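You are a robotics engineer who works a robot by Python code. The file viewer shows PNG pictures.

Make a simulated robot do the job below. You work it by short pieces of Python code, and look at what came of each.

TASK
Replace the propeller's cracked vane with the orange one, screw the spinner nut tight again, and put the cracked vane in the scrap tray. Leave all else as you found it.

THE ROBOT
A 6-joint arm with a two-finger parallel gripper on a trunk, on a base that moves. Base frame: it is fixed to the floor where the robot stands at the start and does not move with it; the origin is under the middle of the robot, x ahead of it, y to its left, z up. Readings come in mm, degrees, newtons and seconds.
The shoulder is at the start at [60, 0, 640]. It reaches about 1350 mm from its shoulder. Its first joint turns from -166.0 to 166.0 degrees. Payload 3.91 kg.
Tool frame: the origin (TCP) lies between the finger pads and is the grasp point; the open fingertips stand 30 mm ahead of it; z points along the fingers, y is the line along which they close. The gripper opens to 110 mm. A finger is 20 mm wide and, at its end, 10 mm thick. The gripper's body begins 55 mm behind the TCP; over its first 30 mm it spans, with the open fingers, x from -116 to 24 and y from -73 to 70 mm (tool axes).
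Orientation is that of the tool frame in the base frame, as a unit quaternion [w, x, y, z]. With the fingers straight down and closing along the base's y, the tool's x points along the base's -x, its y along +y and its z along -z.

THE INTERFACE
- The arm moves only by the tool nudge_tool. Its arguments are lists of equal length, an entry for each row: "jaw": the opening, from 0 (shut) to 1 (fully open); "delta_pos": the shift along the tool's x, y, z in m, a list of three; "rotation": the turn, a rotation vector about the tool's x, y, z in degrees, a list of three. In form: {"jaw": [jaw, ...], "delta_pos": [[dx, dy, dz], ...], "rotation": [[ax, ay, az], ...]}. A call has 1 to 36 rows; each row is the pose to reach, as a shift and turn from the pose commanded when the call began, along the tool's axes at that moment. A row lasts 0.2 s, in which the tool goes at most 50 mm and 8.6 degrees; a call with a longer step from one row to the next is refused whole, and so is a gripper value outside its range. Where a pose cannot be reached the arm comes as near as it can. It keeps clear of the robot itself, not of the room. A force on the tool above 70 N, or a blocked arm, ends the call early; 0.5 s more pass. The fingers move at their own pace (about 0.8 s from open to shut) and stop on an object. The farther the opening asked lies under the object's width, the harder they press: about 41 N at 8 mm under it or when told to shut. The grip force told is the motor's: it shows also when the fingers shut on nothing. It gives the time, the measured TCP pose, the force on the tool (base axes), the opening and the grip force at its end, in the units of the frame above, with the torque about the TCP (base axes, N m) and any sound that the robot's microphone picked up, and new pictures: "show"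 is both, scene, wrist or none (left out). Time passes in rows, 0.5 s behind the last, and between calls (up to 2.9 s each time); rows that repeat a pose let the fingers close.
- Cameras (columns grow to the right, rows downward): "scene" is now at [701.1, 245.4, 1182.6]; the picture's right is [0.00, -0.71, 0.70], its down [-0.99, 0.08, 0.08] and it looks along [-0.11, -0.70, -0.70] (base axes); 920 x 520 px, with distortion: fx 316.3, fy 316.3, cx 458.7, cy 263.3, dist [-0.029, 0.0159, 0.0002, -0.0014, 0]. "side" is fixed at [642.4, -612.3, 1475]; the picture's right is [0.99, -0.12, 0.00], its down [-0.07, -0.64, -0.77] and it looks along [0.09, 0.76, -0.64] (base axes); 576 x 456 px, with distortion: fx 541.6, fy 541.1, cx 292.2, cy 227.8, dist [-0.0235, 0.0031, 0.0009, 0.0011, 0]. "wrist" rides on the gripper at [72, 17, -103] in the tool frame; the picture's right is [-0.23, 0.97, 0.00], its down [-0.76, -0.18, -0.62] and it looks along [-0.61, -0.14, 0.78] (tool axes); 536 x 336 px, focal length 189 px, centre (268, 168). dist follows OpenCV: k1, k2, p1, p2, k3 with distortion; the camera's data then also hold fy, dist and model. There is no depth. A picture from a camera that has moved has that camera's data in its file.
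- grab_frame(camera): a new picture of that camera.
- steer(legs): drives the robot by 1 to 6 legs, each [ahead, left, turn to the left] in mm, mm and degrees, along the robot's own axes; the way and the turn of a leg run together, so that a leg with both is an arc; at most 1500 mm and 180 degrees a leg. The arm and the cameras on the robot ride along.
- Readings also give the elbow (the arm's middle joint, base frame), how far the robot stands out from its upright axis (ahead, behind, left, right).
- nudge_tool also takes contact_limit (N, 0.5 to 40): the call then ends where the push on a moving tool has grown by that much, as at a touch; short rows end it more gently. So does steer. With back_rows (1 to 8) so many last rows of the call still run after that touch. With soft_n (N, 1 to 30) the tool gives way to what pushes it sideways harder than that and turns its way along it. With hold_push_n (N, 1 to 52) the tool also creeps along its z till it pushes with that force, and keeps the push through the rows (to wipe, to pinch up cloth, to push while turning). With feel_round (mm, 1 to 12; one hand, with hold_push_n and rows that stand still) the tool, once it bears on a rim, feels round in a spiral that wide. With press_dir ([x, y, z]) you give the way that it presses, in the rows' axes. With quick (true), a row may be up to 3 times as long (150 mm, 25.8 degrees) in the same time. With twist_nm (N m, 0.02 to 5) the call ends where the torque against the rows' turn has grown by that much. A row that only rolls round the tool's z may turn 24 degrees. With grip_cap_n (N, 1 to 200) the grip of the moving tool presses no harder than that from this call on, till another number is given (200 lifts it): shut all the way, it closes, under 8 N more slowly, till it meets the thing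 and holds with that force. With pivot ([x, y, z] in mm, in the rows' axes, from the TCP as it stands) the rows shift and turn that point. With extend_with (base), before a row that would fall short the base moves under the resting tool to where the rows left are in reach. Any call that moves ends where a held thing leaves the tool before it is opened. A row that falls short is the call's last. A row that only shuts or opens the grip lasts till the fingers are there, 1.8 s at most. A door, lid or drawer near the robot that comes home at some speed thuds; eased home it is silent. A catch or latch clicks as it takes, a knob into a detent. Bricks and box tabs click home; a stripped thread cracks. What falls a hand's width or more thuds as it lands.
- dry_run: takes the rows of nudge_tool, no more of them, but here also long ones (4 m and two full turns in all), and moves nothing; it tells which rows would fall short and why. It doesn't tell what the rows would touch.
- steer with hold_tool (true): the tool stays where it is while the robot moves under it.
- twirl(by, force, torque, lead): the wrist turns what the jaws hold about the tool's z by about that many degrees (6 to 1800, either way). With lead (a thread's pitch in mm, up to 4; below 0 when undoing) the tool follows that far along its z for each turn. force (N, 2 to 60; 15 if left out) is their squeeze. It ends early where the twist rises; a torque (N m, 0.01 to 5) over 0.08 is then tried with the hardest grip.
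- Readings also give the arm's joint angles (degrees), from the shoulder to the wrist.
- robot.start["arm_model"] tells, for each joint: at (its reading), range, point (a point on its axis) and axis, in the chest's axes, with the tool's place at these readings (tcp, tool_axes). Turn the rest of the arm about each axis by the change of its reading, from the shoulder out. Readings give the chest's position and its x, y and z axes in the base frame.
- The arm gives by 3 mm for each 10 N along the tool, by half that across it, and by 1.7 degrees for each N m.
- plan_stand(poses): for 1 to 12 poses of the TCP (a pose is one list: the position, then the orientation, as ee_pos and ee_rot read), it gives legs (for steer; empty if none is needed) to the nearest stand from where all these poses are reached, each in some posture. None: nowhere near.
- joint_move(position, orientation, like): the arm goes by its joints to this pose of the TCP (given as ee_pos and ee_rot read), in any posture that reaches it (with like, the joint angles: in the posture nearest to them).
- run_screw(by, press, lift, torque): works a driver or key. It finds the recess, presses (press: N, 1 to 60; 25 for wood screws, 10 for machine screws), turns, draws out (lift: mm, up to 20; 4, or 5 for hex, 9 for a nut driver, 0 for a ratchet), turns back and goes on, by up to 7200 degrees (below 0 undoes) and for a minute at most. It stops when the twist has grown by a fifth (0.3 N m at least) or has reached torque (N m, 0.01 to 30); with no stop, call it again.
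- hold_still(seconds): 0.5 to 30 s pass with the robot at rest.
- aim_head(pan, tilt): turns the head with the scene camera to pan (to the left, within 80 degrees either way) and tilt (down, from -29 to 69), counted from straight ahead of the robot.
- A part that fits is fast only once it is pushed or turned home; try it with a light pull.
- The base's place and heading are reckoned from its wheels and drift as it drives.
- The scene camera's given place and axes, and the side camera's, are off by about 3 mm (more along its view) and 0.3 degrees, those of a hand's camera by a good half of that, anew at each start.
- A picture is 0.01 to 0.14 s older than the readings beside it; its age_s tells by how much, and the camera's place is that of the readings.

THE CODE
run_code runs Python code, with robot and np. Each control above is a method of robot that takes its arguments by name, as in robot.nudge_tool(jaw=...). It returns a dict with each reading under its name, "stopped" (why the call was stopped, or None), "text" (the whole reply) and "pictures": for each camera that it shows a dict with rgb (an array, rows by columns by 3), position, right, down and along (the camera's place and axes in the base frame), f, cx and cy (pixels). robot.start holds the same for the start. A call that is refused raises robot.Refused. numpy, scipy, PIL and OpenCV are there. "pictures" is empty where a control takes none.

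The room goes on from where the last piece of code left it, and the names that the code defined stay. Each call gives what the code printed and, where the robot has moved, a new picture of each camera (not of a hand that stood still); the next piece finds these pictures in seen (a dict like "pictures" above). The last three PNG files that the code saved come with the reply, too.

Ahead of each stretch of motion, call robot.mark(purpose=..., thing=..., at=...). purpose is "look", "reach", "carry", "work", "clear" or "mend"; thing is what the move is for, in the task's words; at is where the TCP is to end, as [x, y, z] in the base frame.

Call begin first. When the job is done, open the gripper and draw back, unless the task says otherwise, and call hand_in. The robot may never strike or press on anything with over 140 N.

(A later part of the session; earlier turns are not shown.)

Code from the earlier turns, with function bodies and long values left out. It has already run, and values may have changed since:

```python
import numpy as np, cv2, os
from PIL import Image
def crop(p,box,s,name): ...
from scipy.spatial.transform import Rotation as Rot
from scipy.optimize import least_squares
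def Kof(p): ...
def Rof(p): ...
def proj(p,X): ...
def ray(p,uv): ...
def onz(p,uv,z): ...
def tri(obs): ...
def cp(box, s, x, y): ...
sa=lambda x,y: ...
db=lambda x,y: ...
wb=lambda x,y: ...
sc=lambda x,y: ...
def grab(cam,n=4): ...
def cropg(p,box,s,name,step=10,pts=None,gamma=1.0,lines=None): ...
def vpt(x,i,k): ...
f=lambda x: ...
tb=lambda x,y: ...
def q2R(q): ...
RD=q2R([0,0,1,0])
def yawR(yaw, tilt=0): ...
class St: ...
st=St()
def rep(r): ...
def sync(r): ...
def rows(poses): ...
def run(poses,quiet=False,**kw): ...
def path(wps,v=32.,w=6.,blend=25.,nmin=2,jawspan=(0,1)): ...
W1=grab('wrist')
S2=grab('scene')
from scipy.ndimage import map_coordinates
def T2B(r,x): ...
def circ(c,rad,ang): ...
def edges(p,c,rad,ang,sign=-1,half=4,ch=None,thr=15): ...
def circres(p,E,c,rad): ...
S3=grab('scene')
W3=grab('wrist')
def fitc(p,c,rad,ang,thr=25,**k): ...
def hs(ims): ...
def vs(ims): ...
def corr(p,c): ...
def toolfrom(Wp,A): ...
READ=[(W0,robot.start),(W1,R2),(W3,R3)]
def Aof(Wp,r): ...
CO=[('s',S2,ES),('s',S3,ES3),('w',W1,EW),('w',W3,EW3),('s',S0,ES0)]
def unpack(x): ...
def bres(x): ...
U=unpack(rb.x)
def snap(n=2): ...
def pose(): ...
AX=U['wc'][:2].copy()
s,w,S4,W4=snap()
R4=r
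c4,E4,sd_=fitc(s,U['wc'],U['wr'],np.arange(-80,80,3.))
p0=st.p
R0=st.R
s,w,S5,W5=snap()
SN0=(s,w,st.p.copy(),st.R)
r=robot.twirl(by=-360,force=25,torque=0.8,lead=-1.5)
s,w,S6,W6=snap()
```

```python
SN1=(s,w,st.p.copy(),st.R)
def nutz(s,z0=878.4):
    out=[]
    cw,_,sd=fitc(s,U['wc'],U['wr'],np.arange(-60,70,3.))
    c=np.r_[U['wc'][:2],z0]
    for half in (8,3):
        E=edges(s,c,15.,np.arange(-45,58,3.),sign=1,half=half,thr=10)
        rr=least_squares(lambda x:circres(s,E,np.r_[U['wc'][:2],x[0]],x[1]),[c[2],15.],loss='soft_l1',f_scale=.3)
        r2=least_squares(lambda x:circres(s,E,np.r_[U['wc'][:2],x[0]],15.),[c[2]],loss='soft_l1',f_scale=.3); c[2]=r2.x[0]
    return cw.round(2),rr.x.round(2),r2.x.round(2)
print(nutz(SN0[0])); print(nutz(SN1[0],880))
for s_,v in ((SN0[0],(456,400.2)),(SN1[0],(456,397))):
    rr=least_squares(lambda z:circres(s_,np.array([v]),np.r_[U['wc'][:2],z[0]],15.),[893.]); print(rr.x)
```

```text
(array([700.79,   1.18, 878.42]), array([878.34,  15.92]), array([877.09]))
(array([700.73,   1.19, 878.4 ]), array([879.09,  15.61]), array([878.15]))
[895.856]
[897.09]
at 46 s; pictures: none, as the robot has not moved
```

```python
r=robot.twirl(by=-1800,force=20,lead=-1.25); rep(r); pose()
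s,w,S7,W7=snap()
cropg(s,(350,250,570,520),4,'a.png',20,gamma=.55)
```

```text
{'t': 109.6, 'ee_pos': [699.3, 0.3, 913.5], 'ee_rot': [-0.004, 0.957, -0.291, 0.004], 'force': [-0.6, -0.3, -0.2], 'ft_torque': [-0.01, 0.03, 0.01], 'gripper_width': 47.9, 'finger_force': 0.0, 'joint angles': [0.1, 4.7, 0.0, 101.1, 0.4, 73.4, -146.5], 'stopped': None}
   mean force: [0.31, 0.25, -0.16] | fingers rolled: -860.0 | strokes: 6
   tool [700.15   1.99 913.85] rpy [ -0.7    0.22 146.16]
at 110 s; pictures: scene, wrist, side, a.png
```

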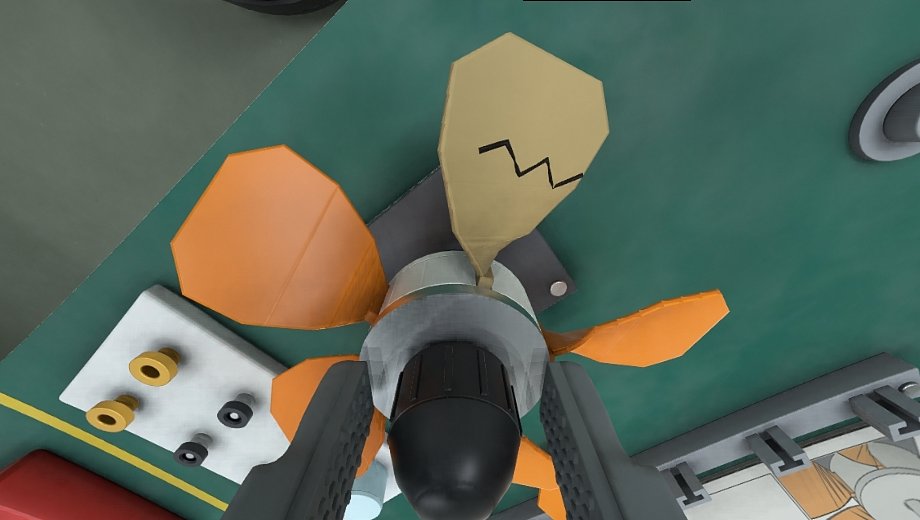

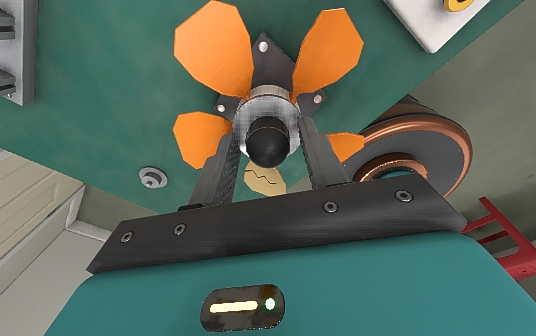

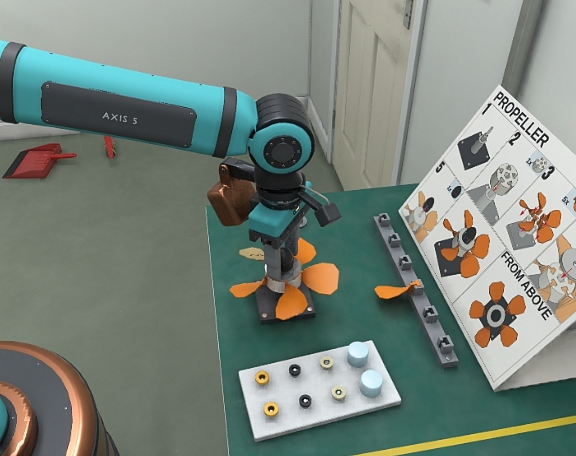

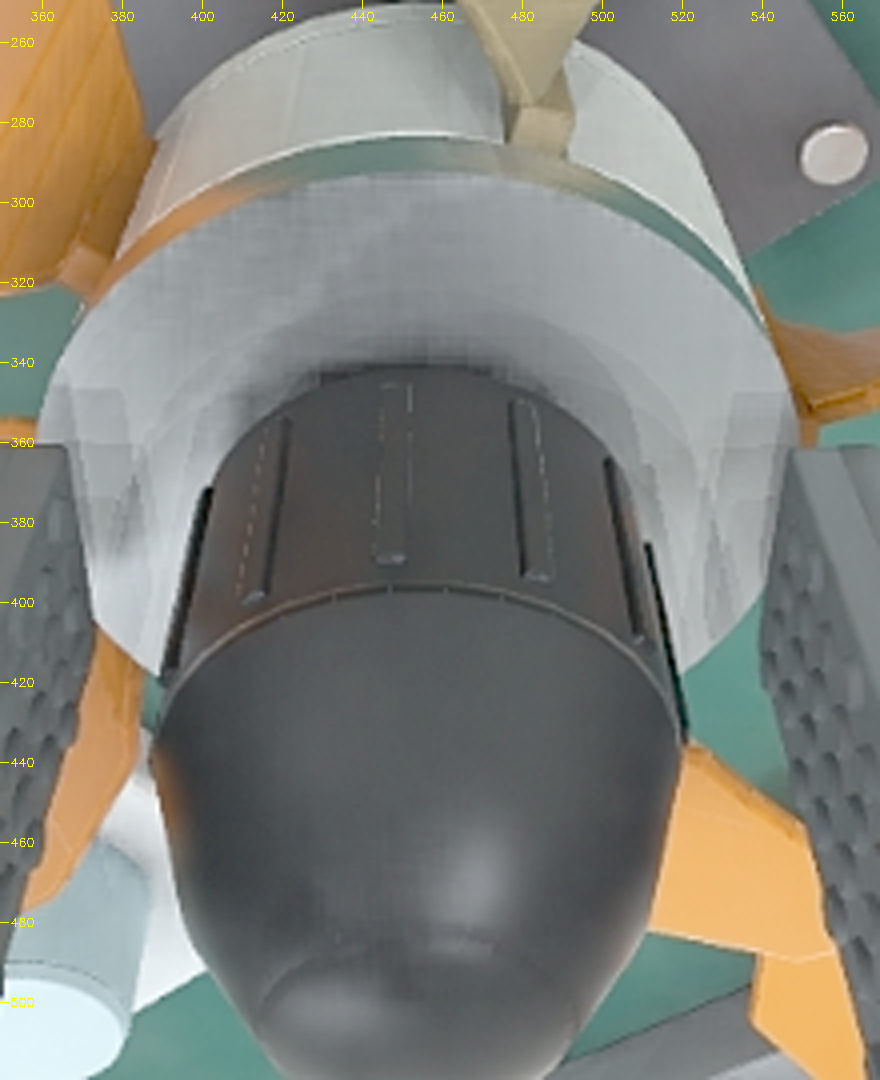

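```python
print(r['text'])
c7,E7,sd_=fitc(s,U['wc'],U['wr'],146+np.arange(-60,70,3.)); print(c7,sd_)
c7w,E7w,sd_=fitc(w,U['wc'],U['wr'],146+np.arange(110,270,4.)); print(c7w,sd_)
print([proj(s,st.p+st.R.apply([-U['fa'],y*(47.9/2+U['fg']),30]))[0] for y in (1,-1)])
READ+= [(W4,R4),(W7,r)]; CO+=[('s',S4,E4),('s',S7,E7),('w',W7,E7w)]
r=robot.twirl(by=-1800,force=20,lead=-1.25); rep(r); pose()
s,w,S8,W8=snap()
cropg(s,(350,250,570,520),4,'a.png',20,gamma=.55)
```

```text
t: 109.6
ee_pos: [699.3, 0.3, 913.5]
ee_rot: [-0.004, 0.957, -0.291, 0.004]
force: [-0.6, -0.3, -0.2]
mean force: [0.31, 0.25, -0.16]
ft_torque: [-0.01, 0.03, 0.01]
gripper_width: 47.9
finger_force: 0.0
joint angles: [0.1, 4.7, 0.0, 101.1, 0.4, 73.4, -146.5]
elbow: [154.8, 0.0, 1227.5]
robot x, y, heading: [2.5, -0.3, 0.1]
stands out: [774.0, 305.0, 305.0, 305.0]
chest position: [62.1, 0.2, 639.4]
chest axes: [[1.0, 0.0, -0.0034], [0.0, 1.0, 0.0], [0.0034, 0.0, 1.0]]
head pan, tilt: [0.0, 24.9]
fingers rolled: -860.0
strokes: 6
[691.614   1.353 886.044] 0.12432967196429305
[700.186   1.687 876.512] 0.1960433555059544
[array([378.169, 366.848]), array([556.383, 367.579])]
{'t': 139.8, 'ee_pos': [699.4, -1.7, 922.2], 'ee_rot': [-0.004, 0.957, -0.289, 0.001], 'force': [0.1, -0.5, -0.6], 'ft_torque': [0.02, 0.01, 0.0], 'gripper_width': 31.0, 'finger_force': 19.1, 'joint angles': [0.2, 4.7, 0.0, 100.4, 0.4, 74.5, -146.6], 'stopped': 'it has come off its thread and is still held'}
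   fingers rolled: -360.0 | strokes: 3 | stopped: it has come off its thread and is still held
   tool [701.31   0.22 921.07] rpy [ -0.58  -0.07 146.24]
at 140 s; pictures: scene, wrist, side, a.png
```

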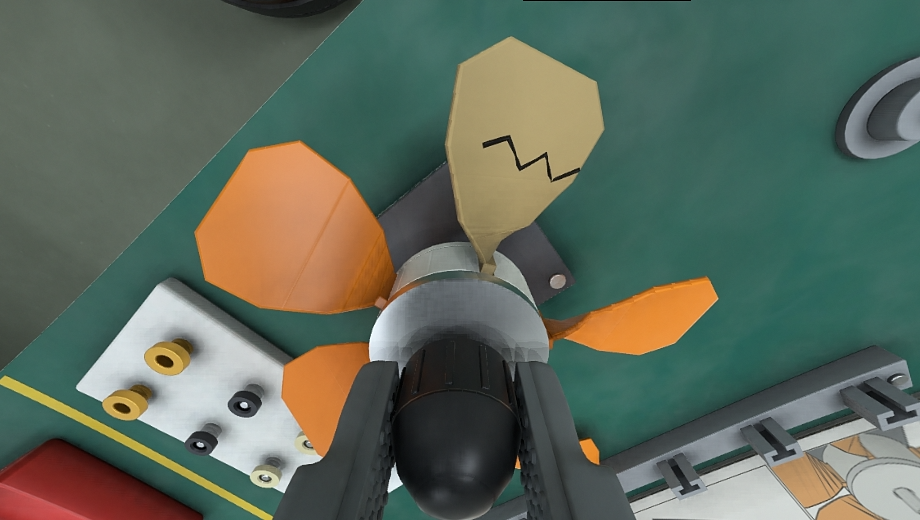

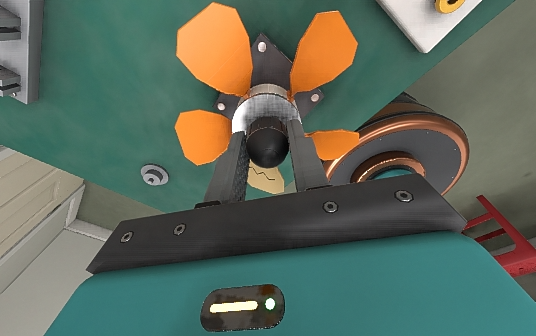

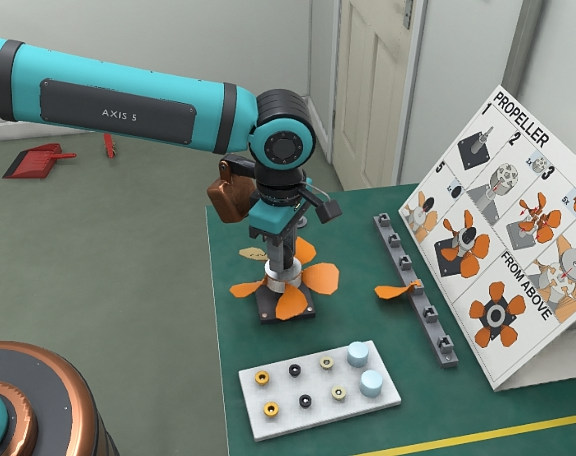

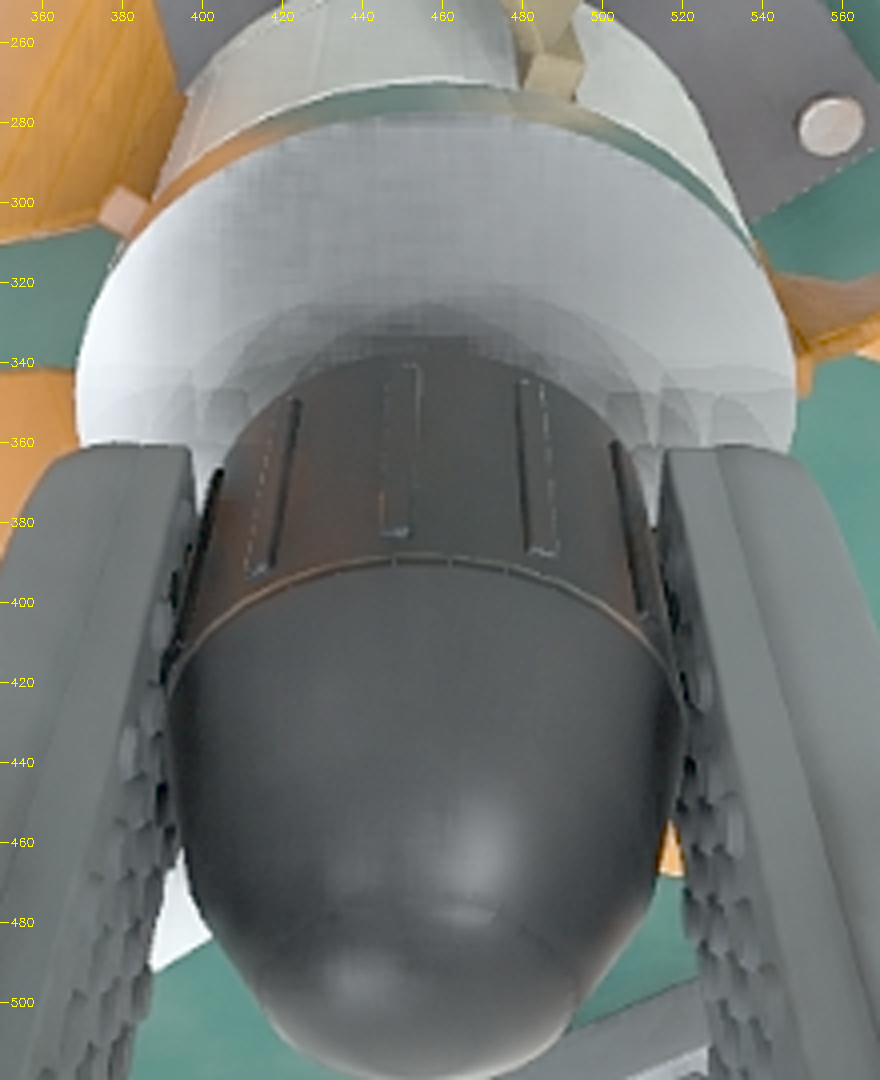

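```python
for nm,Sp,Wp in (('2',S2,W1),('3',S3,W3),('4',S4,W4),('5',S5,W5),('6',S6,W6),('7',S7,W7),('8',S8,W8)):
    tp,tR=toolfrom(Wp,U['A'])
    print(nm,tR.inv().apply(Sp['position']-tp).round(2),tR.inv().apply(Sp['along']).round(4),tR.inv().apply(Sp['right']).round(4),Sp['f'],Sp['cx'],Sp['cy'])
s7=corr(S7,U['s'])
cropg(s7,(340,250,570,440),4,'a.png',20,gamma=.7,pts=E7,lines=[proj(s7,circ(U['wc'],U['wr'],np.arange(0,361,5.)))])
w7=corr(W7,U['w'])
cropg(w7,(215,80,325,190),8,'b.png',gamma=0.7,pts=E7w,lines=[proj(w7,circ(U['wc'],U['wr'],np.arange(0,361,5.)))])
```

```text
2 [-68.94  -1.03 -38.47] [0.421 0.    0.907] [-0.001 -1.     0.001] 316.3 458.7 263.3
3 [-69.    -0.65 -37.76] [ 0.421 -0.001  0.907] [-0.001 -1.    -0.001] 316.3 458.7 263.3
4 [-71.02  -0.26 -38.17] [ 0.419 -0.002  0.908] [-0.002 -1.    -0.001] 316.3 458.7 263.3
5 [-69.96  -0.95 -37.89] [ 0.42  -0.     0.907] [ 0.001 -1.    -0.   ] 316.3 458.7 263.3
6 [-69.4   -0.24 -37.79] [0.42  0.    0.907] [-0.002 -1.     0.001] 316.3 458.7 263.3
7 [-69.57   1.59 -38.15] [0.421 0.001 0.907] [-0.002 -1.     0.002] 316.3 458.7 263.3
8 [-70.65   1.96 -37.87] [0.422 0.002 0.907] [-0.001 -1.     0.003] 316.3 458.7 263.3
at 140 s; pictures: a.png, b.png
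```

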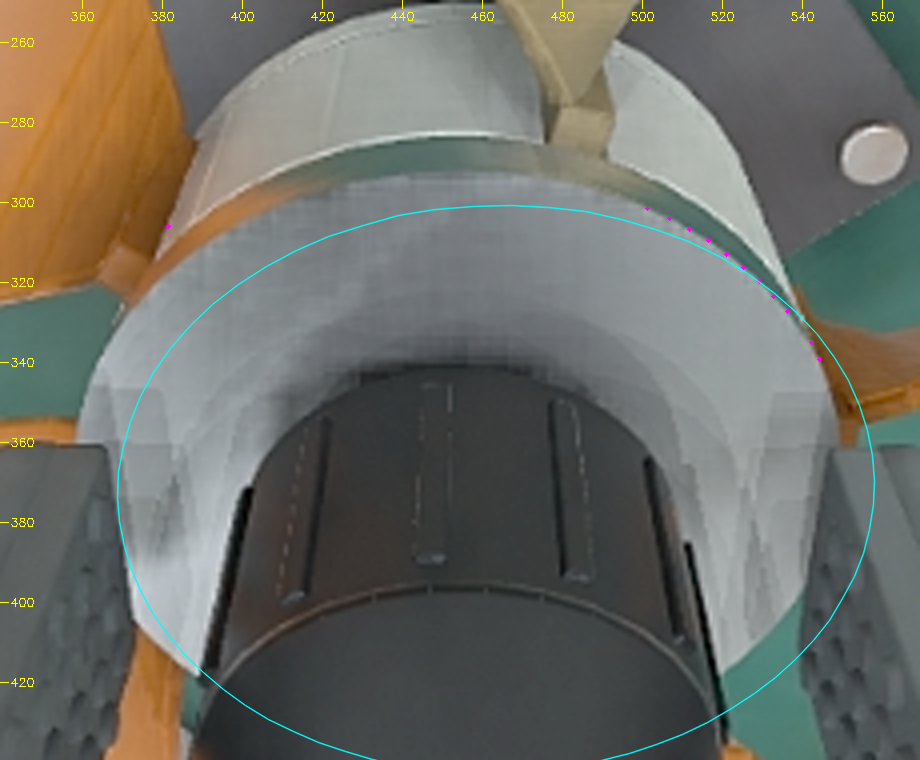

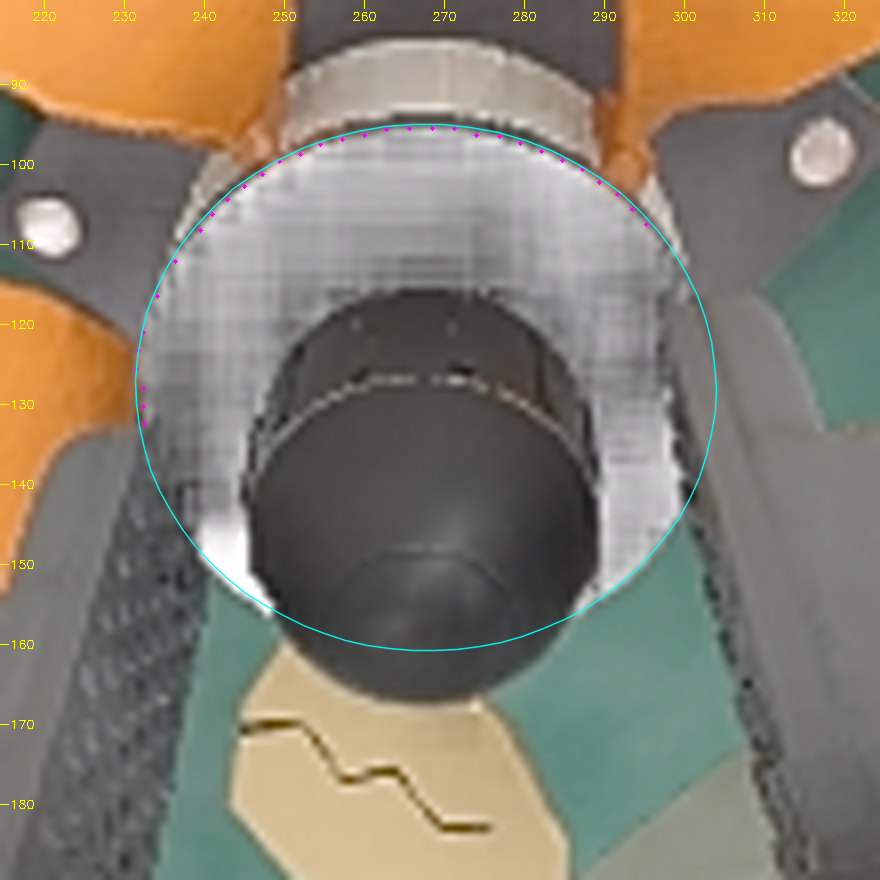

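```python
def fit2(p,ang,c0=None,thr=12,halves=(10,4,2.5)):
    c=np.array(U['wc'] if c0 is None else c0,float)
    for half in halves:
        E=edges(p,c,U['wr'],ang,half=half,thr=thr)
        rr=least_squares(lambda x:circres(p,E,np.r_[x,U['wc'][2]],U['wr']),c[:2],loss='cauchy',f_scale=.5); c[:2]=rr.x
    k=np.abs(rr.fun)<.8
    return c,E[k],np.std(rr.fun[k])
for nm,Sp,Wp,yaw in (('2',S2,W1,0),('3',S3,W3,0),('4',S4,W4,0),('5',S5,W5,6),('6',S6,W6,6),('7',S7,W7,146),('8',S8,W8,146)):
    cw,Ew,sw=fit2(corr(Wp,U['w']),yaw+np.arange(105,275,4.),halves=(3,2.5))
    c0=None if yaw<100 else U['wc']+[-4.5,-1.5,0]
    cs,Es,ss=fit2(corr(Sp,U['s']),yaw+np.arange(-70,70,3.),c0=c0,halves=(5,3,2.5))
    print(nm,'wrist',cw[:2].round(2),len(Ew),round(sw,2),' scene',cs[:2].round(2),len(Es),round(ss,2), 'tool(w)',toolfrom(Wp,U['A'])[0].round(2))
for k in range(3):
    g=robot.grab_frame(camera='wrist'); print(g.keys() if k==0 else '', (g['pictures']['wrist'] if 'pictures' in g else g)['position'])
```

```text
2 wrist [700.78   1.  ] 40 0.21  scene [700.81   0.99] 47 0.15 tool(w) [697.    -0.56 964.02]
3 wrist [700.89   0.97] 37 0.21  scene [700.85   1.06] 47 0.17 tool(w) [700.19  -0.29 920.77]
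4 wrist [698.61   0.57] 36 0.21  scene [700.76   0.98] 44 0.24 tool(w) [699.66   1.49 911.46]
5 wrist [699.75   0.95] 35 0.21  scene [700.76   1.18] 46 0.18 tool(w) [700.69   1.07 910.46]
6 wrist [700.41   0.43] 32 0.19  scene [700.7    1.19] 44 0.19 tool(w) [699.84   0.52 911.35]
7 wrist [700.47   1.25] 33 0.26  scene [697.09   0.11] 42 0.22 tool(w) [700.15   1.99 913.85]
8 wrist [701.78   1.35] 38 0.19  scene [697.06   0.09] 40 0.18 tool(w) [701.31   0.22 921.07]
dict_keys(['stopped', 'text', 'taken', 'pictures']) [ 750.9  -55.1 1024. ]
 [ 750.9  -55.1 1024. ]
 [ 750.9  -55.1 1024. ]
at 140 s; pictures: none, as the robot has not moved
```

```python
def edge1(img,a,n,half=3):
    s=np.arange(-half,half+.01,.25); q=np.array(a)+s[:,None]*np.array(n)
    v=np.stack([map_coordinates(img[...,k].astype(float),[q[:,1],q[:,0]],order=1) for k in range(3)],1)
    d=np.linalg.norm(v[4:]-v[:-4],axis=1); i=np.argmax(d)
    wv=np.clip(d[max(0,i-4):i+5]-0.5*d[i],0,None); ss=s[2:-2][max(0,i-4):i+5]
    return np.array(a)+np.array(n)*(wv*ss).sum()/wv.sum(), d[i]
def fcorner(p,g,side):  # side=+1 picture-left finger
    g=np.array(g,float); sl=(458.5-g[0])/ (458.5-343.7)*0.2
    for _ in range(2):
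        v=np.median([edge1(p['rgb'],(g[0]-side*d,g[1]),(0,1))[0][1] for d in range(2,9)])
        u=np.median([edge1(p['rgb'],(g[0]+sl*d,g[1]+d),(1,0))[0][0]-sl*d for d in range(3,16)])
        g=np.array([u,v])
    return g
FC=[]
for nm,Sp,op,l,r_ in (('2',S2,61.9,(343.7,365.3),(572.8,365.7)),('3',S3,44.1,(376.2,365.6),(540.7,365.8)),('4',S4,41.9,(380,365.5),(537,365.8)),('6',S6,48.1,(369,365.5),(548,365.8)),('7',S7,47.9,(365.8,361),(547.3,361.5)),('8',S8,31.0,(396.7,361.2),(515.8,361.6))):
    a,b=fcorner(Sp,l,1),fcorner(Sp,r_,-1); print(nm,a.round(2),b.round(2),(b-a)[0].round(2),((b[0]-a[0])/(op+1.74)).round(3)); FC.append((Sp,op,a,b))
```

```text
2 [343.95 364.56] [572.48 365.49] 228.53 3.591
3 [376.22 365.3 ] [540.4  365.58] 164.18 3.582
4 [379.9  365.43] [536.82 365.5 ] 156.92 3.596
6 [368.72 364.84] [547.22 365.51] 178.5 3.582
7 [366.15 360.49] [546.26 361.75] 180.1 3.628
8 [397.19 360.55] [515.34 361.4 ] 118.15 3.609
at 140 s; pictures: none, as the robot has not moved
```

```python
CO2=[]
for Sp,yaw in ((S2,0),(S3,0),(S4,0),(S5,6),(S6,6),(S7,146),(S8,146)):
    c0=None if yaw<100 else U['wc']+[-3.7,-1,0]
    ang=yaw+(np.arange(-130,130,4.) if Sp is S2 else np.arange(-85,85,3.) if Sp in (S3,) else np.arange(-70,70,3.)) if False else yaw+np.arange(-(125 if Sp is S2 else 90 if Sp is S3 else 70),(125 if Sp is S2 else 90 if Sp is S3 else 70),4.)
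    CO2.append((Sp,fit2(corr(Sp,U['s']),ang,c0=c0,halves=(4,2.5))[1]))
SW=[(S2,W1),(S3,W3),(S4,W4),(S5,W5),(S6,W6),(S7,W7),(S8,W8)]
Q=Rot.concatenate([Rot.from_matrix(Rof(Sp))*toolfrom(Wp,U['A'])[1] for Sp,Wp in SW]).mean()   # tool axes in given camera axes
def un2(x): return dict(s=x[:6],a=x[6:9],e=x[9:12],fa=9.7,fg=x[12],wc=x[13:16],wr=x[16])
def tool2(Sp,u):
    tR=Rot.from_matrix(Rof(Sp).T)*Q; q=corr(Sp,u['s'])
    return q['position']-tR.apply(u['a'])-u['e'],tR
def res2(x):
    u=un2(x); out=[u['s']/[2,2,3,.2,.2,.2],u['e']/[2,2,.3],[(u['fg']-.87)/.15]]
    for Sp,op,a,b in FC:
        tp,tR=tool2(Sp,u); q=corr(Sp,u['s'])
        for sy,uv in ((1,a),(-1,b)): out.append((proj(q,tp+tR.apply([-u['fa'],sy*(op/2+u['fg']),30]))[0]-uv)/.4)
    for Sp,Wp in SW: out.append((tool2(Sp,u)[0]-toolfrom(Wp,U['A'])[0])/1.2)
    for Sp,E in CO2: out.append(circres(corr(Sp,u['s']),E,u['wc'],u['wr'])/.6)
    for Sp in (S2,S3):
        op=61.9 if Sp is S2 else 44.1; tp,tR=tool2(Sp,u); q=corr(Sp,u['s'])
        for sy,uv in zip((1,-1),([(353.6,414),(563,415)] if Sp is S2 else [(382.7,414),(533.4,415)])): out.append((proj(q,tp+tR.apply([u['fa'],sy*(op/2+u['fg']),30]))[0]-uv)/1.5)
    return np.concatenate(out)
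r2=least_squares(res2,np.r_[U['s'],-72,0,-38,0,0,0,.87,U['wc'],29]); V=un2(r2.x)
print(r2.x.round(2)); print(np.sqrt(np.diag(np.linalg.inv(r2.jac.T@r2.jac))).round(2)); print(np.std(r2.fun),np.abs(r2.fun).max())
for Sp,Wp in SW:
    tp,tR=tool2(Sp,V); print(tp.round(2),(tR*RD.inv()).as_euler('xyz',degrees=True).round(2),'washer in tool',tR.inv().apply(V['wc']-tp).round(2))
```

```text
[  0.15  -1.56  -0.05   0.11  -0.04  -0.16 -71.08  -0.06 -37.37   0.85   0.05   0.     0.75 699.09  -0.02 878.46  29.  ]
[0.16 0.42 0.49 0.1  0.07 0.08 0.3  0.15 0.4  0.04 0.04 0.3  0.1  0.02 0.02 0.56 0.1 ]
0.40639153612466483 2.2894262468316624
[695.44  -1.71 964.52] [-0.07  0.25 -0.05] washer in tool [-4.02  1.8  86.04]
[698.68  -1.1  920.59] [-0.06 -0.11 -0.06] washer in tool [-0.34  1.12 42.13]
[700.24   1.   911.55] [-0.06 -0.05 -0.06] washer in tool [ 1.18 -0.98 33.09]
[700.27   0.14 910.32] [-0.06  0.    5.76] washer in tool [ 1.19 -0.01 31.86]
[698.8    0.08 911.12] [-0.18 -0.24  6.25] washer in tool [-0.13 -0.03 32.66]
[698.54   0.64 914.03] [ -0.63   0.25 146.22] washer in tool [ 0.67  0.63 35.57]
[698.56  -0.93 921.02] [ -0.47   0.   146.24] washer in tool [-0.07 -0.7  42.57]
at 140 s; pictures: none, as the robot has not moved
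```

```python
def pose(show=True):
    Sp=grab('scene',1); st.p,st.R=tool2(Sp,V)
    if show: print('   tool',st.p.round(2),'rpy',(st.R*RD.inv()).as_euler('xyz',degrees=True).round(2))
    return st.p,st.R
def snap(n=3):
    Wp=grab('wrist',n); Sp=grab('scene',n)
    st.p,st.R=tool2(Sp,V)
    w=corr(Wp,U['w']); tp,tR=toolfrom(Wp,U['A'])
    # put the wrist camera on the scene-derived tool pose
    dR=st.R*tR.inv(); w['position']=st.p+dR.apply(w['position']-tp)
    for k in('right','down','along'): w[k]=dR.apply(w[k])
    s=corr(Sp,V['s']); s['tp'],s['tR']=st.p.copy(),st.R; w['tp'],w['tR']=st.p.copy(),st.R
    return s,w
s,w=snap(); st.jaw=0
def ontool(s,uv,axis,val):
    o=s['tR'].inv().apply(s['position']-s['tp']); d=s['tR'].inv().apply(ray(s,uv)); return o+d*(val-o[axis])/d[axis]
print('nut bottom in tool',ontool(s,(455,337.3),0,-15.8))
NUTPARK=np.array([668.,165.])
robot.mark(purpose='carry',thing='spinner nut',at=[668,165,833])
p0=st.p.copy()
pp=path([(p0+[0,0,45],st.R,0),([680,110,955],yawR(95),0),([668,165,900],yawR(70),0),([668,165,845],yawR(70),0)],v=30,w=7,blend=18)
print(len(pp)); r=run(pp); pose()
s,w=snap()
```

```text
nut bottom in tool [-15.8     0.395  32.592]
19
{'t': 143.9, 'ee_pos': [668.5, 165.2, 844.9], 'ee_rot': [0.0, -0.575, 0.818, 0.001], 'force': [-1.5, 0.2, -0.7], 'ft_torque': [0.01, -0.02, -0.01], 'gripper_width': 30.5, 'finger_force': 39.0, 'joint angles': [-15.2, 5.8, 0.0, 107.3, 0.0, 66.8, -54.9], 'stopped': None}
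   joints allow a turn about the tool's z of: [220.0, -110.0]
   tool [667.26 165.48 845.25] rpy [ 0.06  0.11 70.11]
at 144 s; pictures: scene, wrist, side
```

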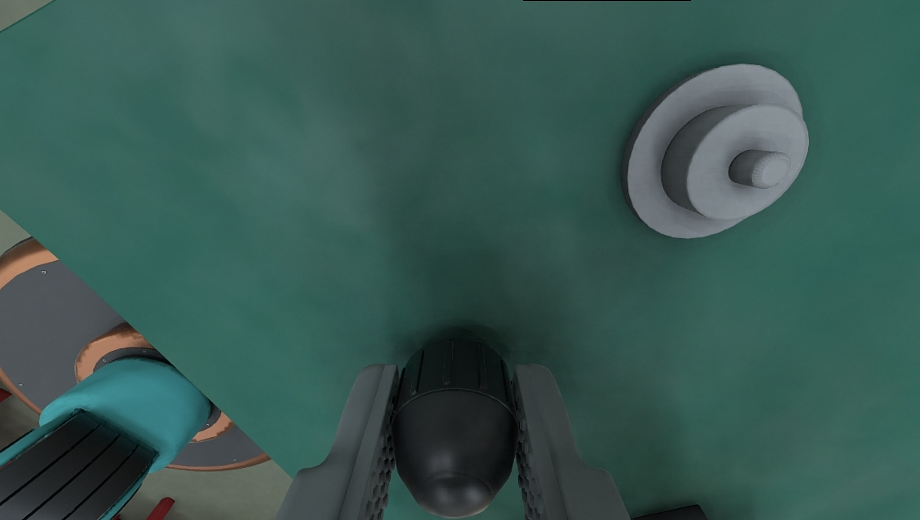

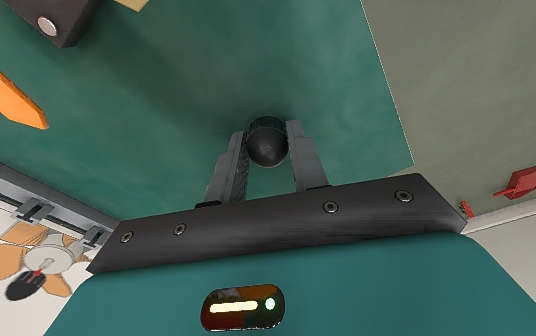

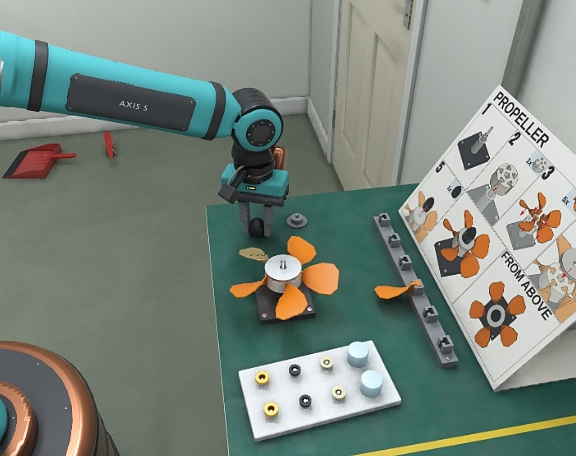

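```python
SP0=s
p0=st.p.copy();R0=st.R
r=run([(p0+[0,0,-d],R0,0) for d in (4,8,10,11.5,13,14.5,16,17.5)],contact_limit=3); pose()
s,w=snap(); SP1=s
cropg(SP0,(610,50,820,250),5,'a.png',20,gamma=.8)
```

```text
{'t': 145.8, 'ee_pos': [668.9, 166.7, 832.8], 'ee_rot': [0.001, -0.575, 0.818, 0.0], 'force': [0.4, 0.8, 0.4], 'ft_torque': [0.02, -0.02, 0.02], 'gripper_width': 30.5, 'finger_force': 40.1, 'joint angles': [-15.3, 6.2, 0.0, 108.2, 0.0, 65.5, -54.9], 'stopped': "stopped in row 7: the force on the tool changed by as much as was asked; the commanded pose now lies on the row's line, as far along as the tool got"}
   joints allow a turn about the tool's z of: [220.0, -110.0] | stopped in row 7: the force on the tool changed by as much as was asked; the commanded pose now lies on the row's line, as far along as the tool got
   tool [667.89 165.91 833.08] rpy [ 0.02  0.05 70.09]
at 146 s; pictures: scene, wrist, side, a.png
```

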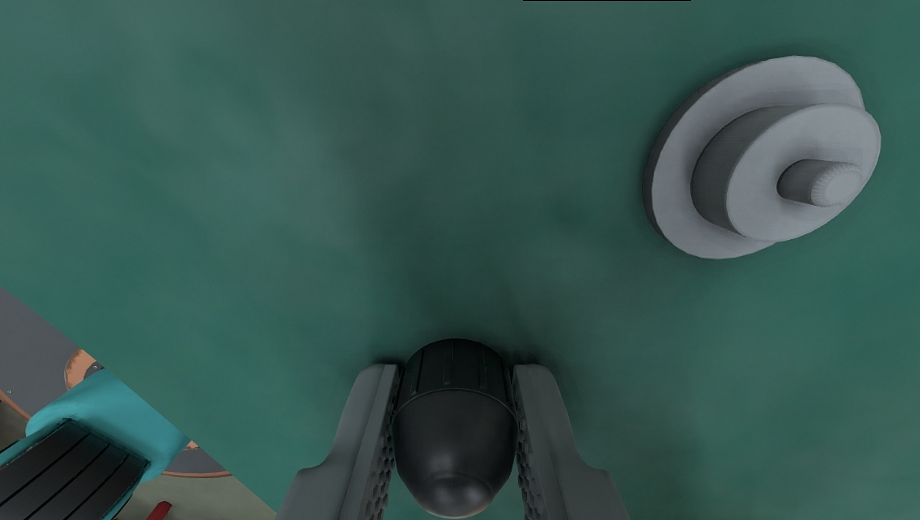

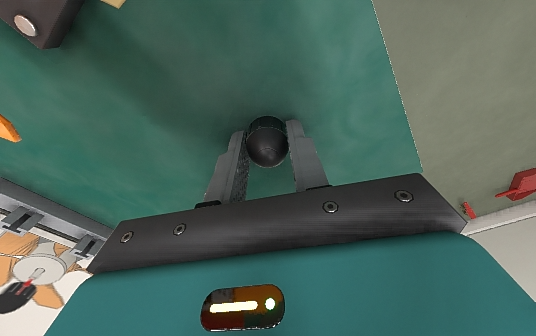

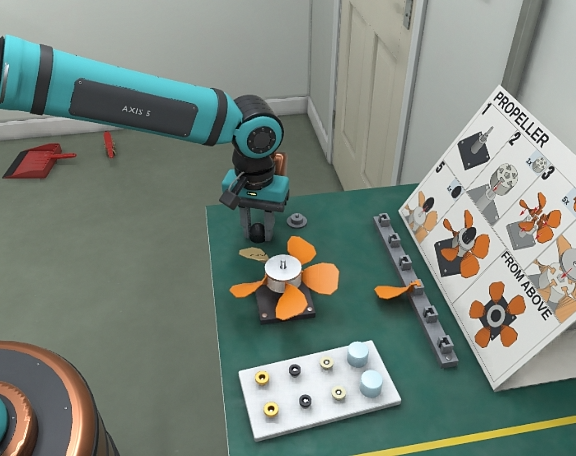

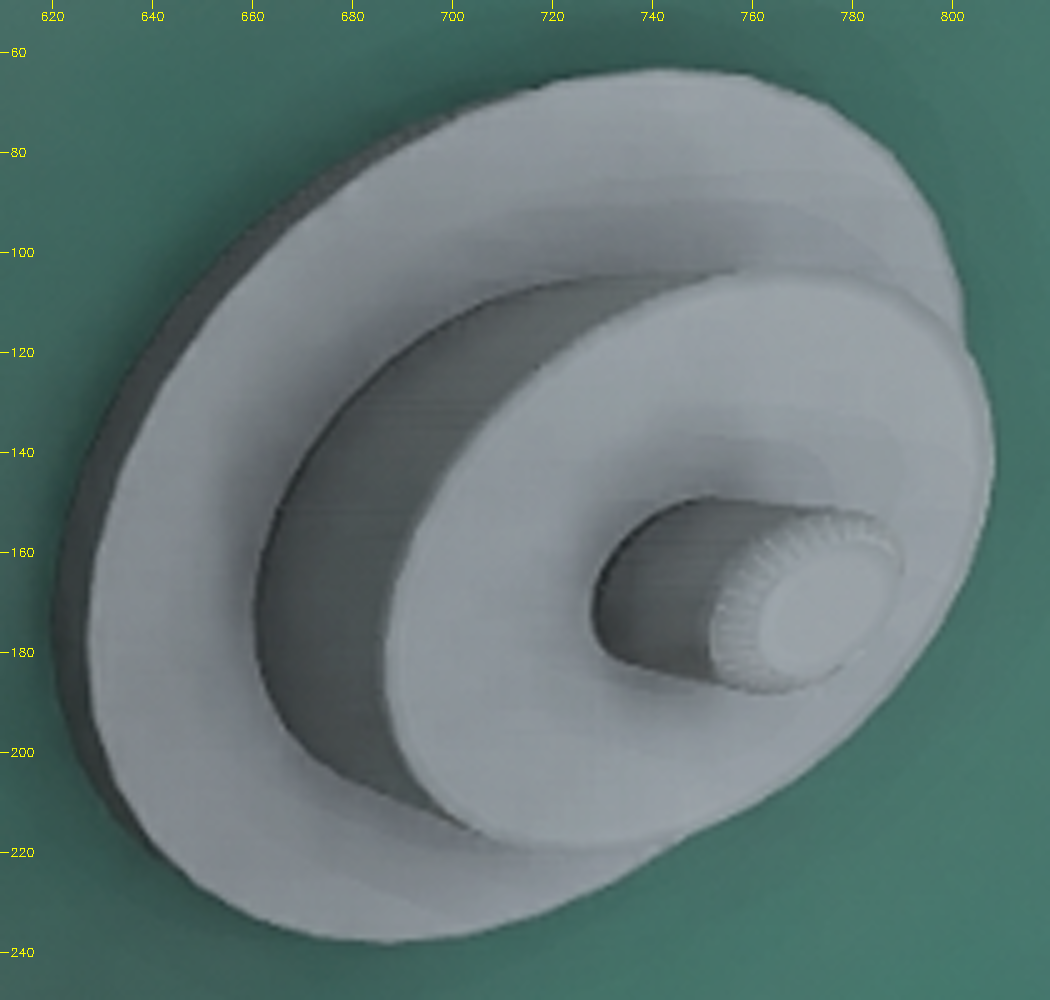

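```python
s2=corr(S2,V['s'])
def fitmulti(views,c,rad,sign=-1,thr=6,halves=(8,4,2.5,2.5),ch=None,fixr=False):
    x=np.r_[c,rad].astype(float)
    for half in halves:
        Es=[edges(p,x[:3],x[3],ang,half=half,thr=thr,sign=sign,ch=ch) for p,ang in views]
        f=lambda y:np.concatenate([circres(p,E,y[:3],rad if fixr else y[3]) for (p,_),E in zip(views,Es) if len(E)]+[[1e-3*(y[3]-rad)]])
        rr=least_squares(f,x,loss='cauchy',f_scale=.7); x=rr.x
    return x,Es,np.median(np.abs(rr.fun))
pk=tri([(SP0,(774.5,171.5)),(SP1,(843,186)),(s2,(88.5,157.5))]); print('peg top',pk)
xb,Es,e=fitmulti([(SP0,np.r_[np.arange(-60,60,5.),np.arange(120,300,5.)]),(s2,np.arange(0,360,6.))],[pk[0][0],pk[0][1],803],20); print('base',xb,e)
xm,Em,e=fitmulti([(SP0,np.arange(0,360,5.)),(SP1,np.arange(0,360,5.))],[pk[0][0],pk[0][1],812.5],12.5); print('mid',xm,e)
cropg(SP0,(610,50,820,250),4,'a.png',20,gamma=.8,lines=[proj(SP0,circ(x[:3],x[3],np.arange(0,361,5.))) for x in (xb,xm,np.r_[xm[:3],4],np.r_[pk[0],2.6])])
NUTPARK=st.p.copy(); NUTR=st.R
robot.mark(purpose='clear',thing='spinner nut',at=(st.p+[0,0,50]).round().tolist())
p0=st.p.copy();R0=st.R
r=run([(p0,R0,44),(p0,R0,44)],quiet=True)
robot.mark(purpose='reach',thing='washer on the hub',at=[699.1,0,905.5])
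pp=path([(p0+[0,0,60],R0,50),([680,120,950],yawR(45),64),([699.1,0,950],yawR(4),68),([699.1,0,918],yawR(4),68)],v=30,w=7,blend=18)
print(len(pp)); r=run(pp); pose()
s,w=snap(); SW0=s
```

```text
peg top (array([747.2, 202.9, 819.8]), array([ 0.8, -0. , -1.1,  0.5, -2. , -1.5]))
base [746.647 203.253 803.266  19.954] 0.1425475017779695
mid [746.284 203.522 813.85   11.922] 0.08657407079347977
17
{'t': 150.5, 'ee_pos': [698.7, -0.6, 916.9], 'ee_rot': [-0.001, -0.035, 0.999, 0.002], 'force': [-0.2, 0.4, -0.4], 'ft_torque': [-0.03, 0.0, 0.0], 'gripper_width': 67.7, 'finger_force': 0.0, 'joint angles': [0.1, 4.9, 0.0, 100.5, 0.2, 74.5, -4.2], 'stopped': None}
   joints allow a turn about the tool's z of: [170.0, -160.0]
   tool [699.08  -0.65 917.58] rpy [0.18 0.13 3.89]
at 151 s; pictures: scene, wrist, side, a.png
```

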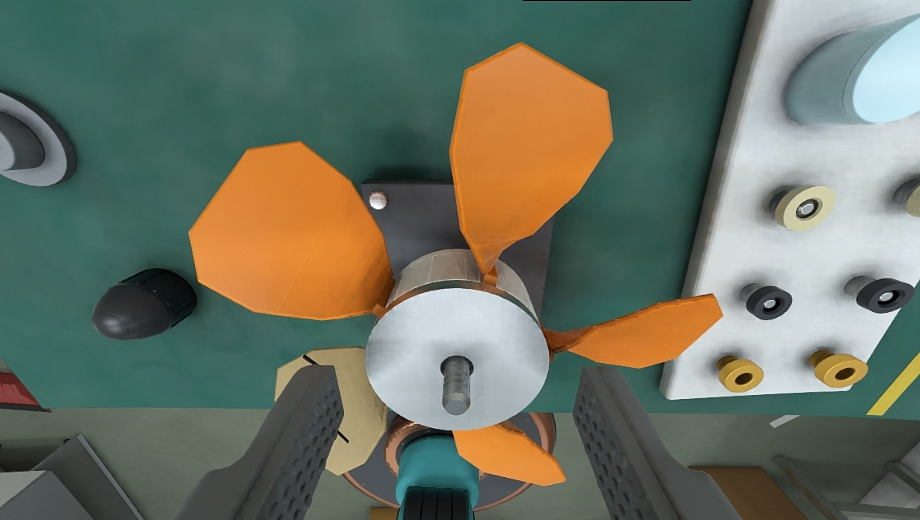

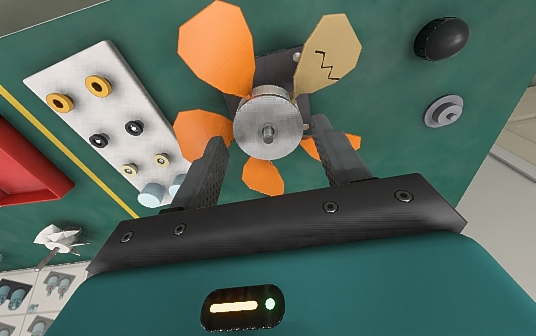

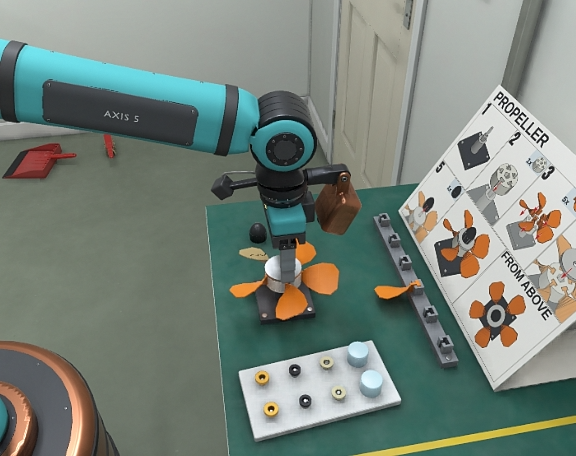

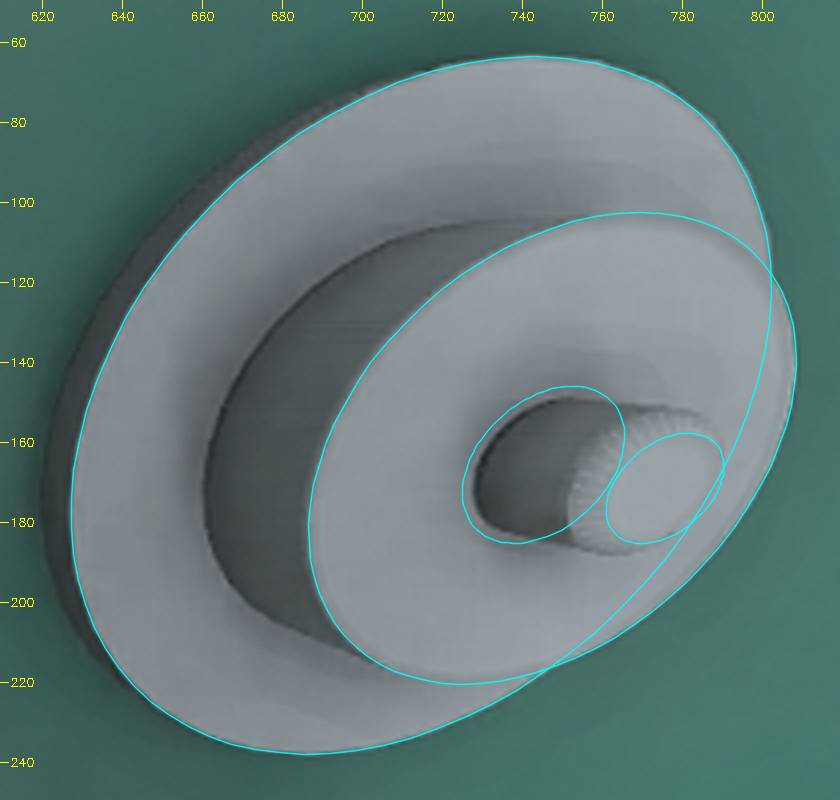

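```python
x,Es,e=fitmulti([(s,np.arange(0,360,4.))],V['wc'],29,fixr=True,halves=(3,2.5)); print(x,e)
WC=x[:3].copy()
cropg(s,(425,335,490,425),11,'a.png',10,gamma=.7,lines=[proj(s,circ(np.r_[WC[:2],z],rr,np.arange(0,361,5.))) for z,rr in ((878.5,4.5),(895,4))])
cropg(s,(360,250,570,370),6,'b.png',10,gamma=.8,lines=[proj(s,circ(np.r_[WC[:2],z],29,np.arange(-80,81,5.))) for z in (878.5,874.5)])
s3=corr(S3,V['s']);s4=corr(S4,V['s'])
```

```text
[699.097   0.005 878.382  29.   ] 0.11940055261245425
at 151 s; pictures: a.png, b.png
```

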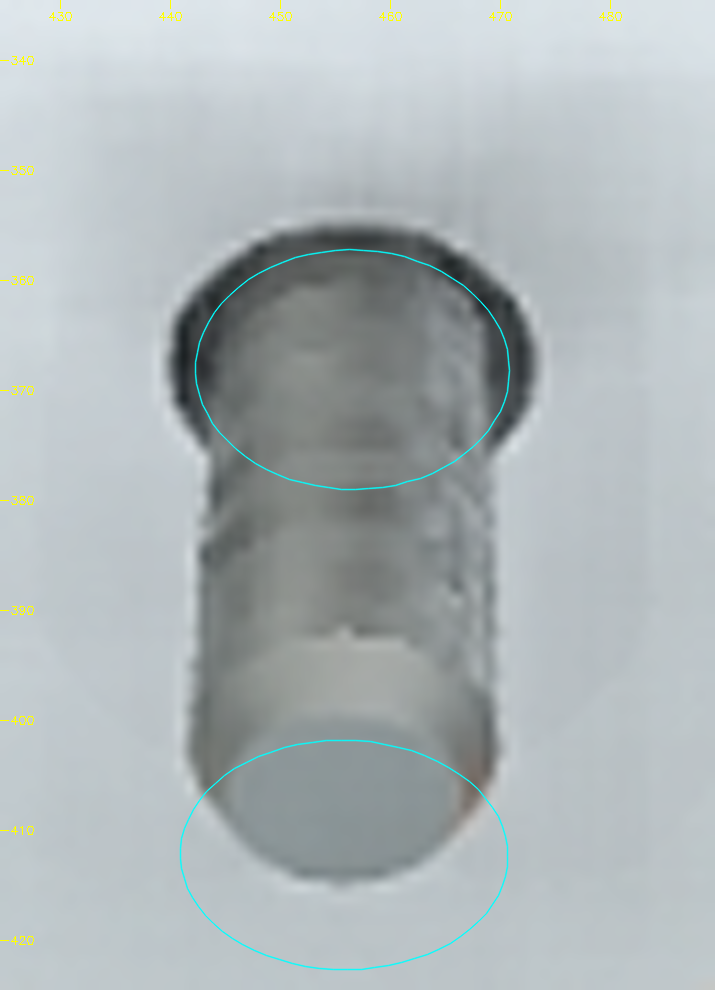

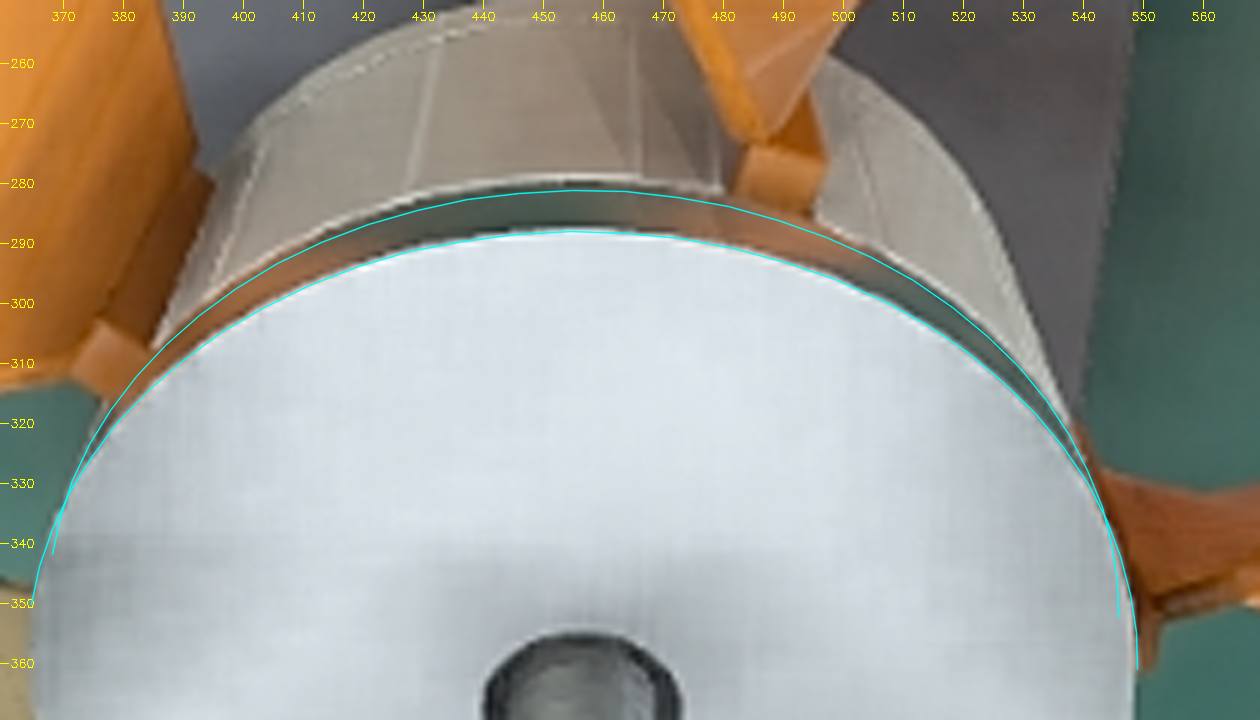

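```python
tgt=np.array([699.1,0,905.0]); p0=st.p.copy()
r=run([(p0+(tgt-p0)*u,yawR(4),65) for u in (.3,.6,.8,.9,1,1)],contact_limit=2.5); pose()
s,w=snap()
```

```text
{'t': 151.9, 'ee_pos': [700.1, -1.2, 906.1], 'ee_rot': [-0.001, -0.035, 0.999, 0.002], 'force': [-0.3, -1.5, 0.0], 'ft_torque': [0.02, 0.01, 0.01], 'gripper_width': 64.7, 'finger_force': 0.1, 'joint angles': [0.1, 5.1, 0.0, 101.6, 0.2, 73.3, -4.1], 'stopped': None}
   joints allow a turn about the tool's z of: [170.0, -160.0]
   tool [698.34   0.03 906.34] rpy [0.18 0.19 3.91]
at 152 s; pictures: scene, wrist, side
```

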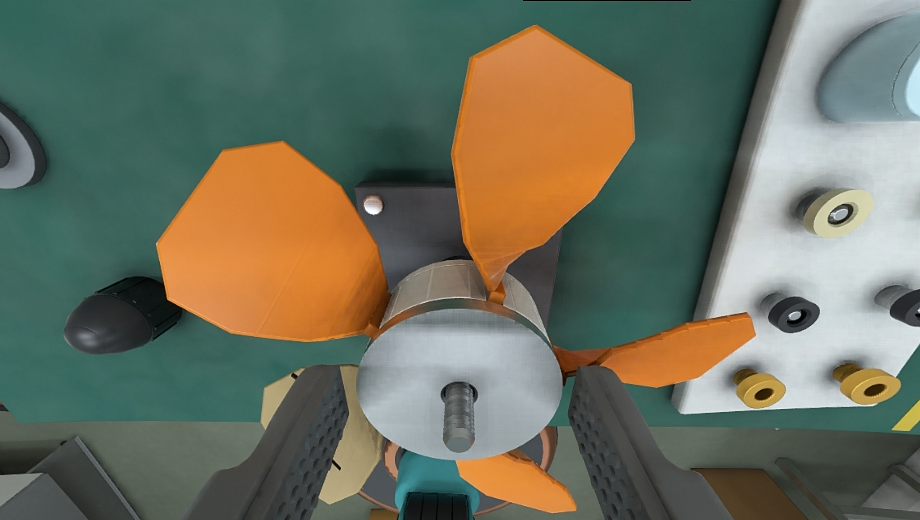

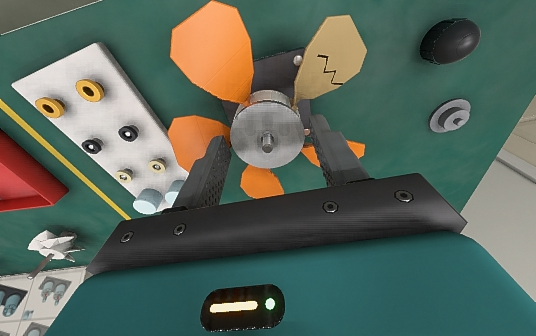

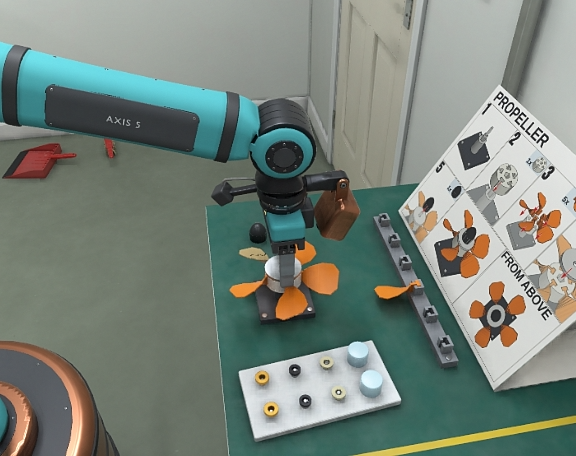

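```python
p1=st.p+[0.5,0,-1.0];R0=st.R
r=run([(p1,R0,65),(p1,R0,65),(p1,R0,0),(p1,R0,0),(p1,R0,0)],grip_cap_n=30); pose()
s,w=snap()
x,Es,e=fitmulti([(s,np.r_[np.arange(-60,70,4.),np.arange(150,220,4.)])],WC,29,fixr=True,halves=(4,2.5)); print(x,e,st.R.inv().apply(x[:3]-st.p))
```

```text
{'t': 153.2, 'ee_pos': [700.4, 1.0, 905.4], 'ee_rot': [0.0, -0.035, 0.999, -0.001], 'force': [0.2, -0.3, 0.5], 'ft_torque': [0.01, 0.01, 0.01], 'gripper_width': 57.2, 'finger_force': 24.2, 'joint angles': [-0.1, 5.1, 0.0, 101.7, -0.1, 73.0, -3.9], 'stopped': None}
   mean force: [-0.11, -0.13, 0.39] | joints allow a turn about the tool's z of: [170.0, -160.0]
   tool [699.24   0.45 904.29] rpy [-0.11  0.06  3.91]
[698.781   0.357 878.761  29.   ] 0.1508724827955593 [ 0.432 -0.011 25.533]
at 153 s; pictures: scene, wrist, side
```

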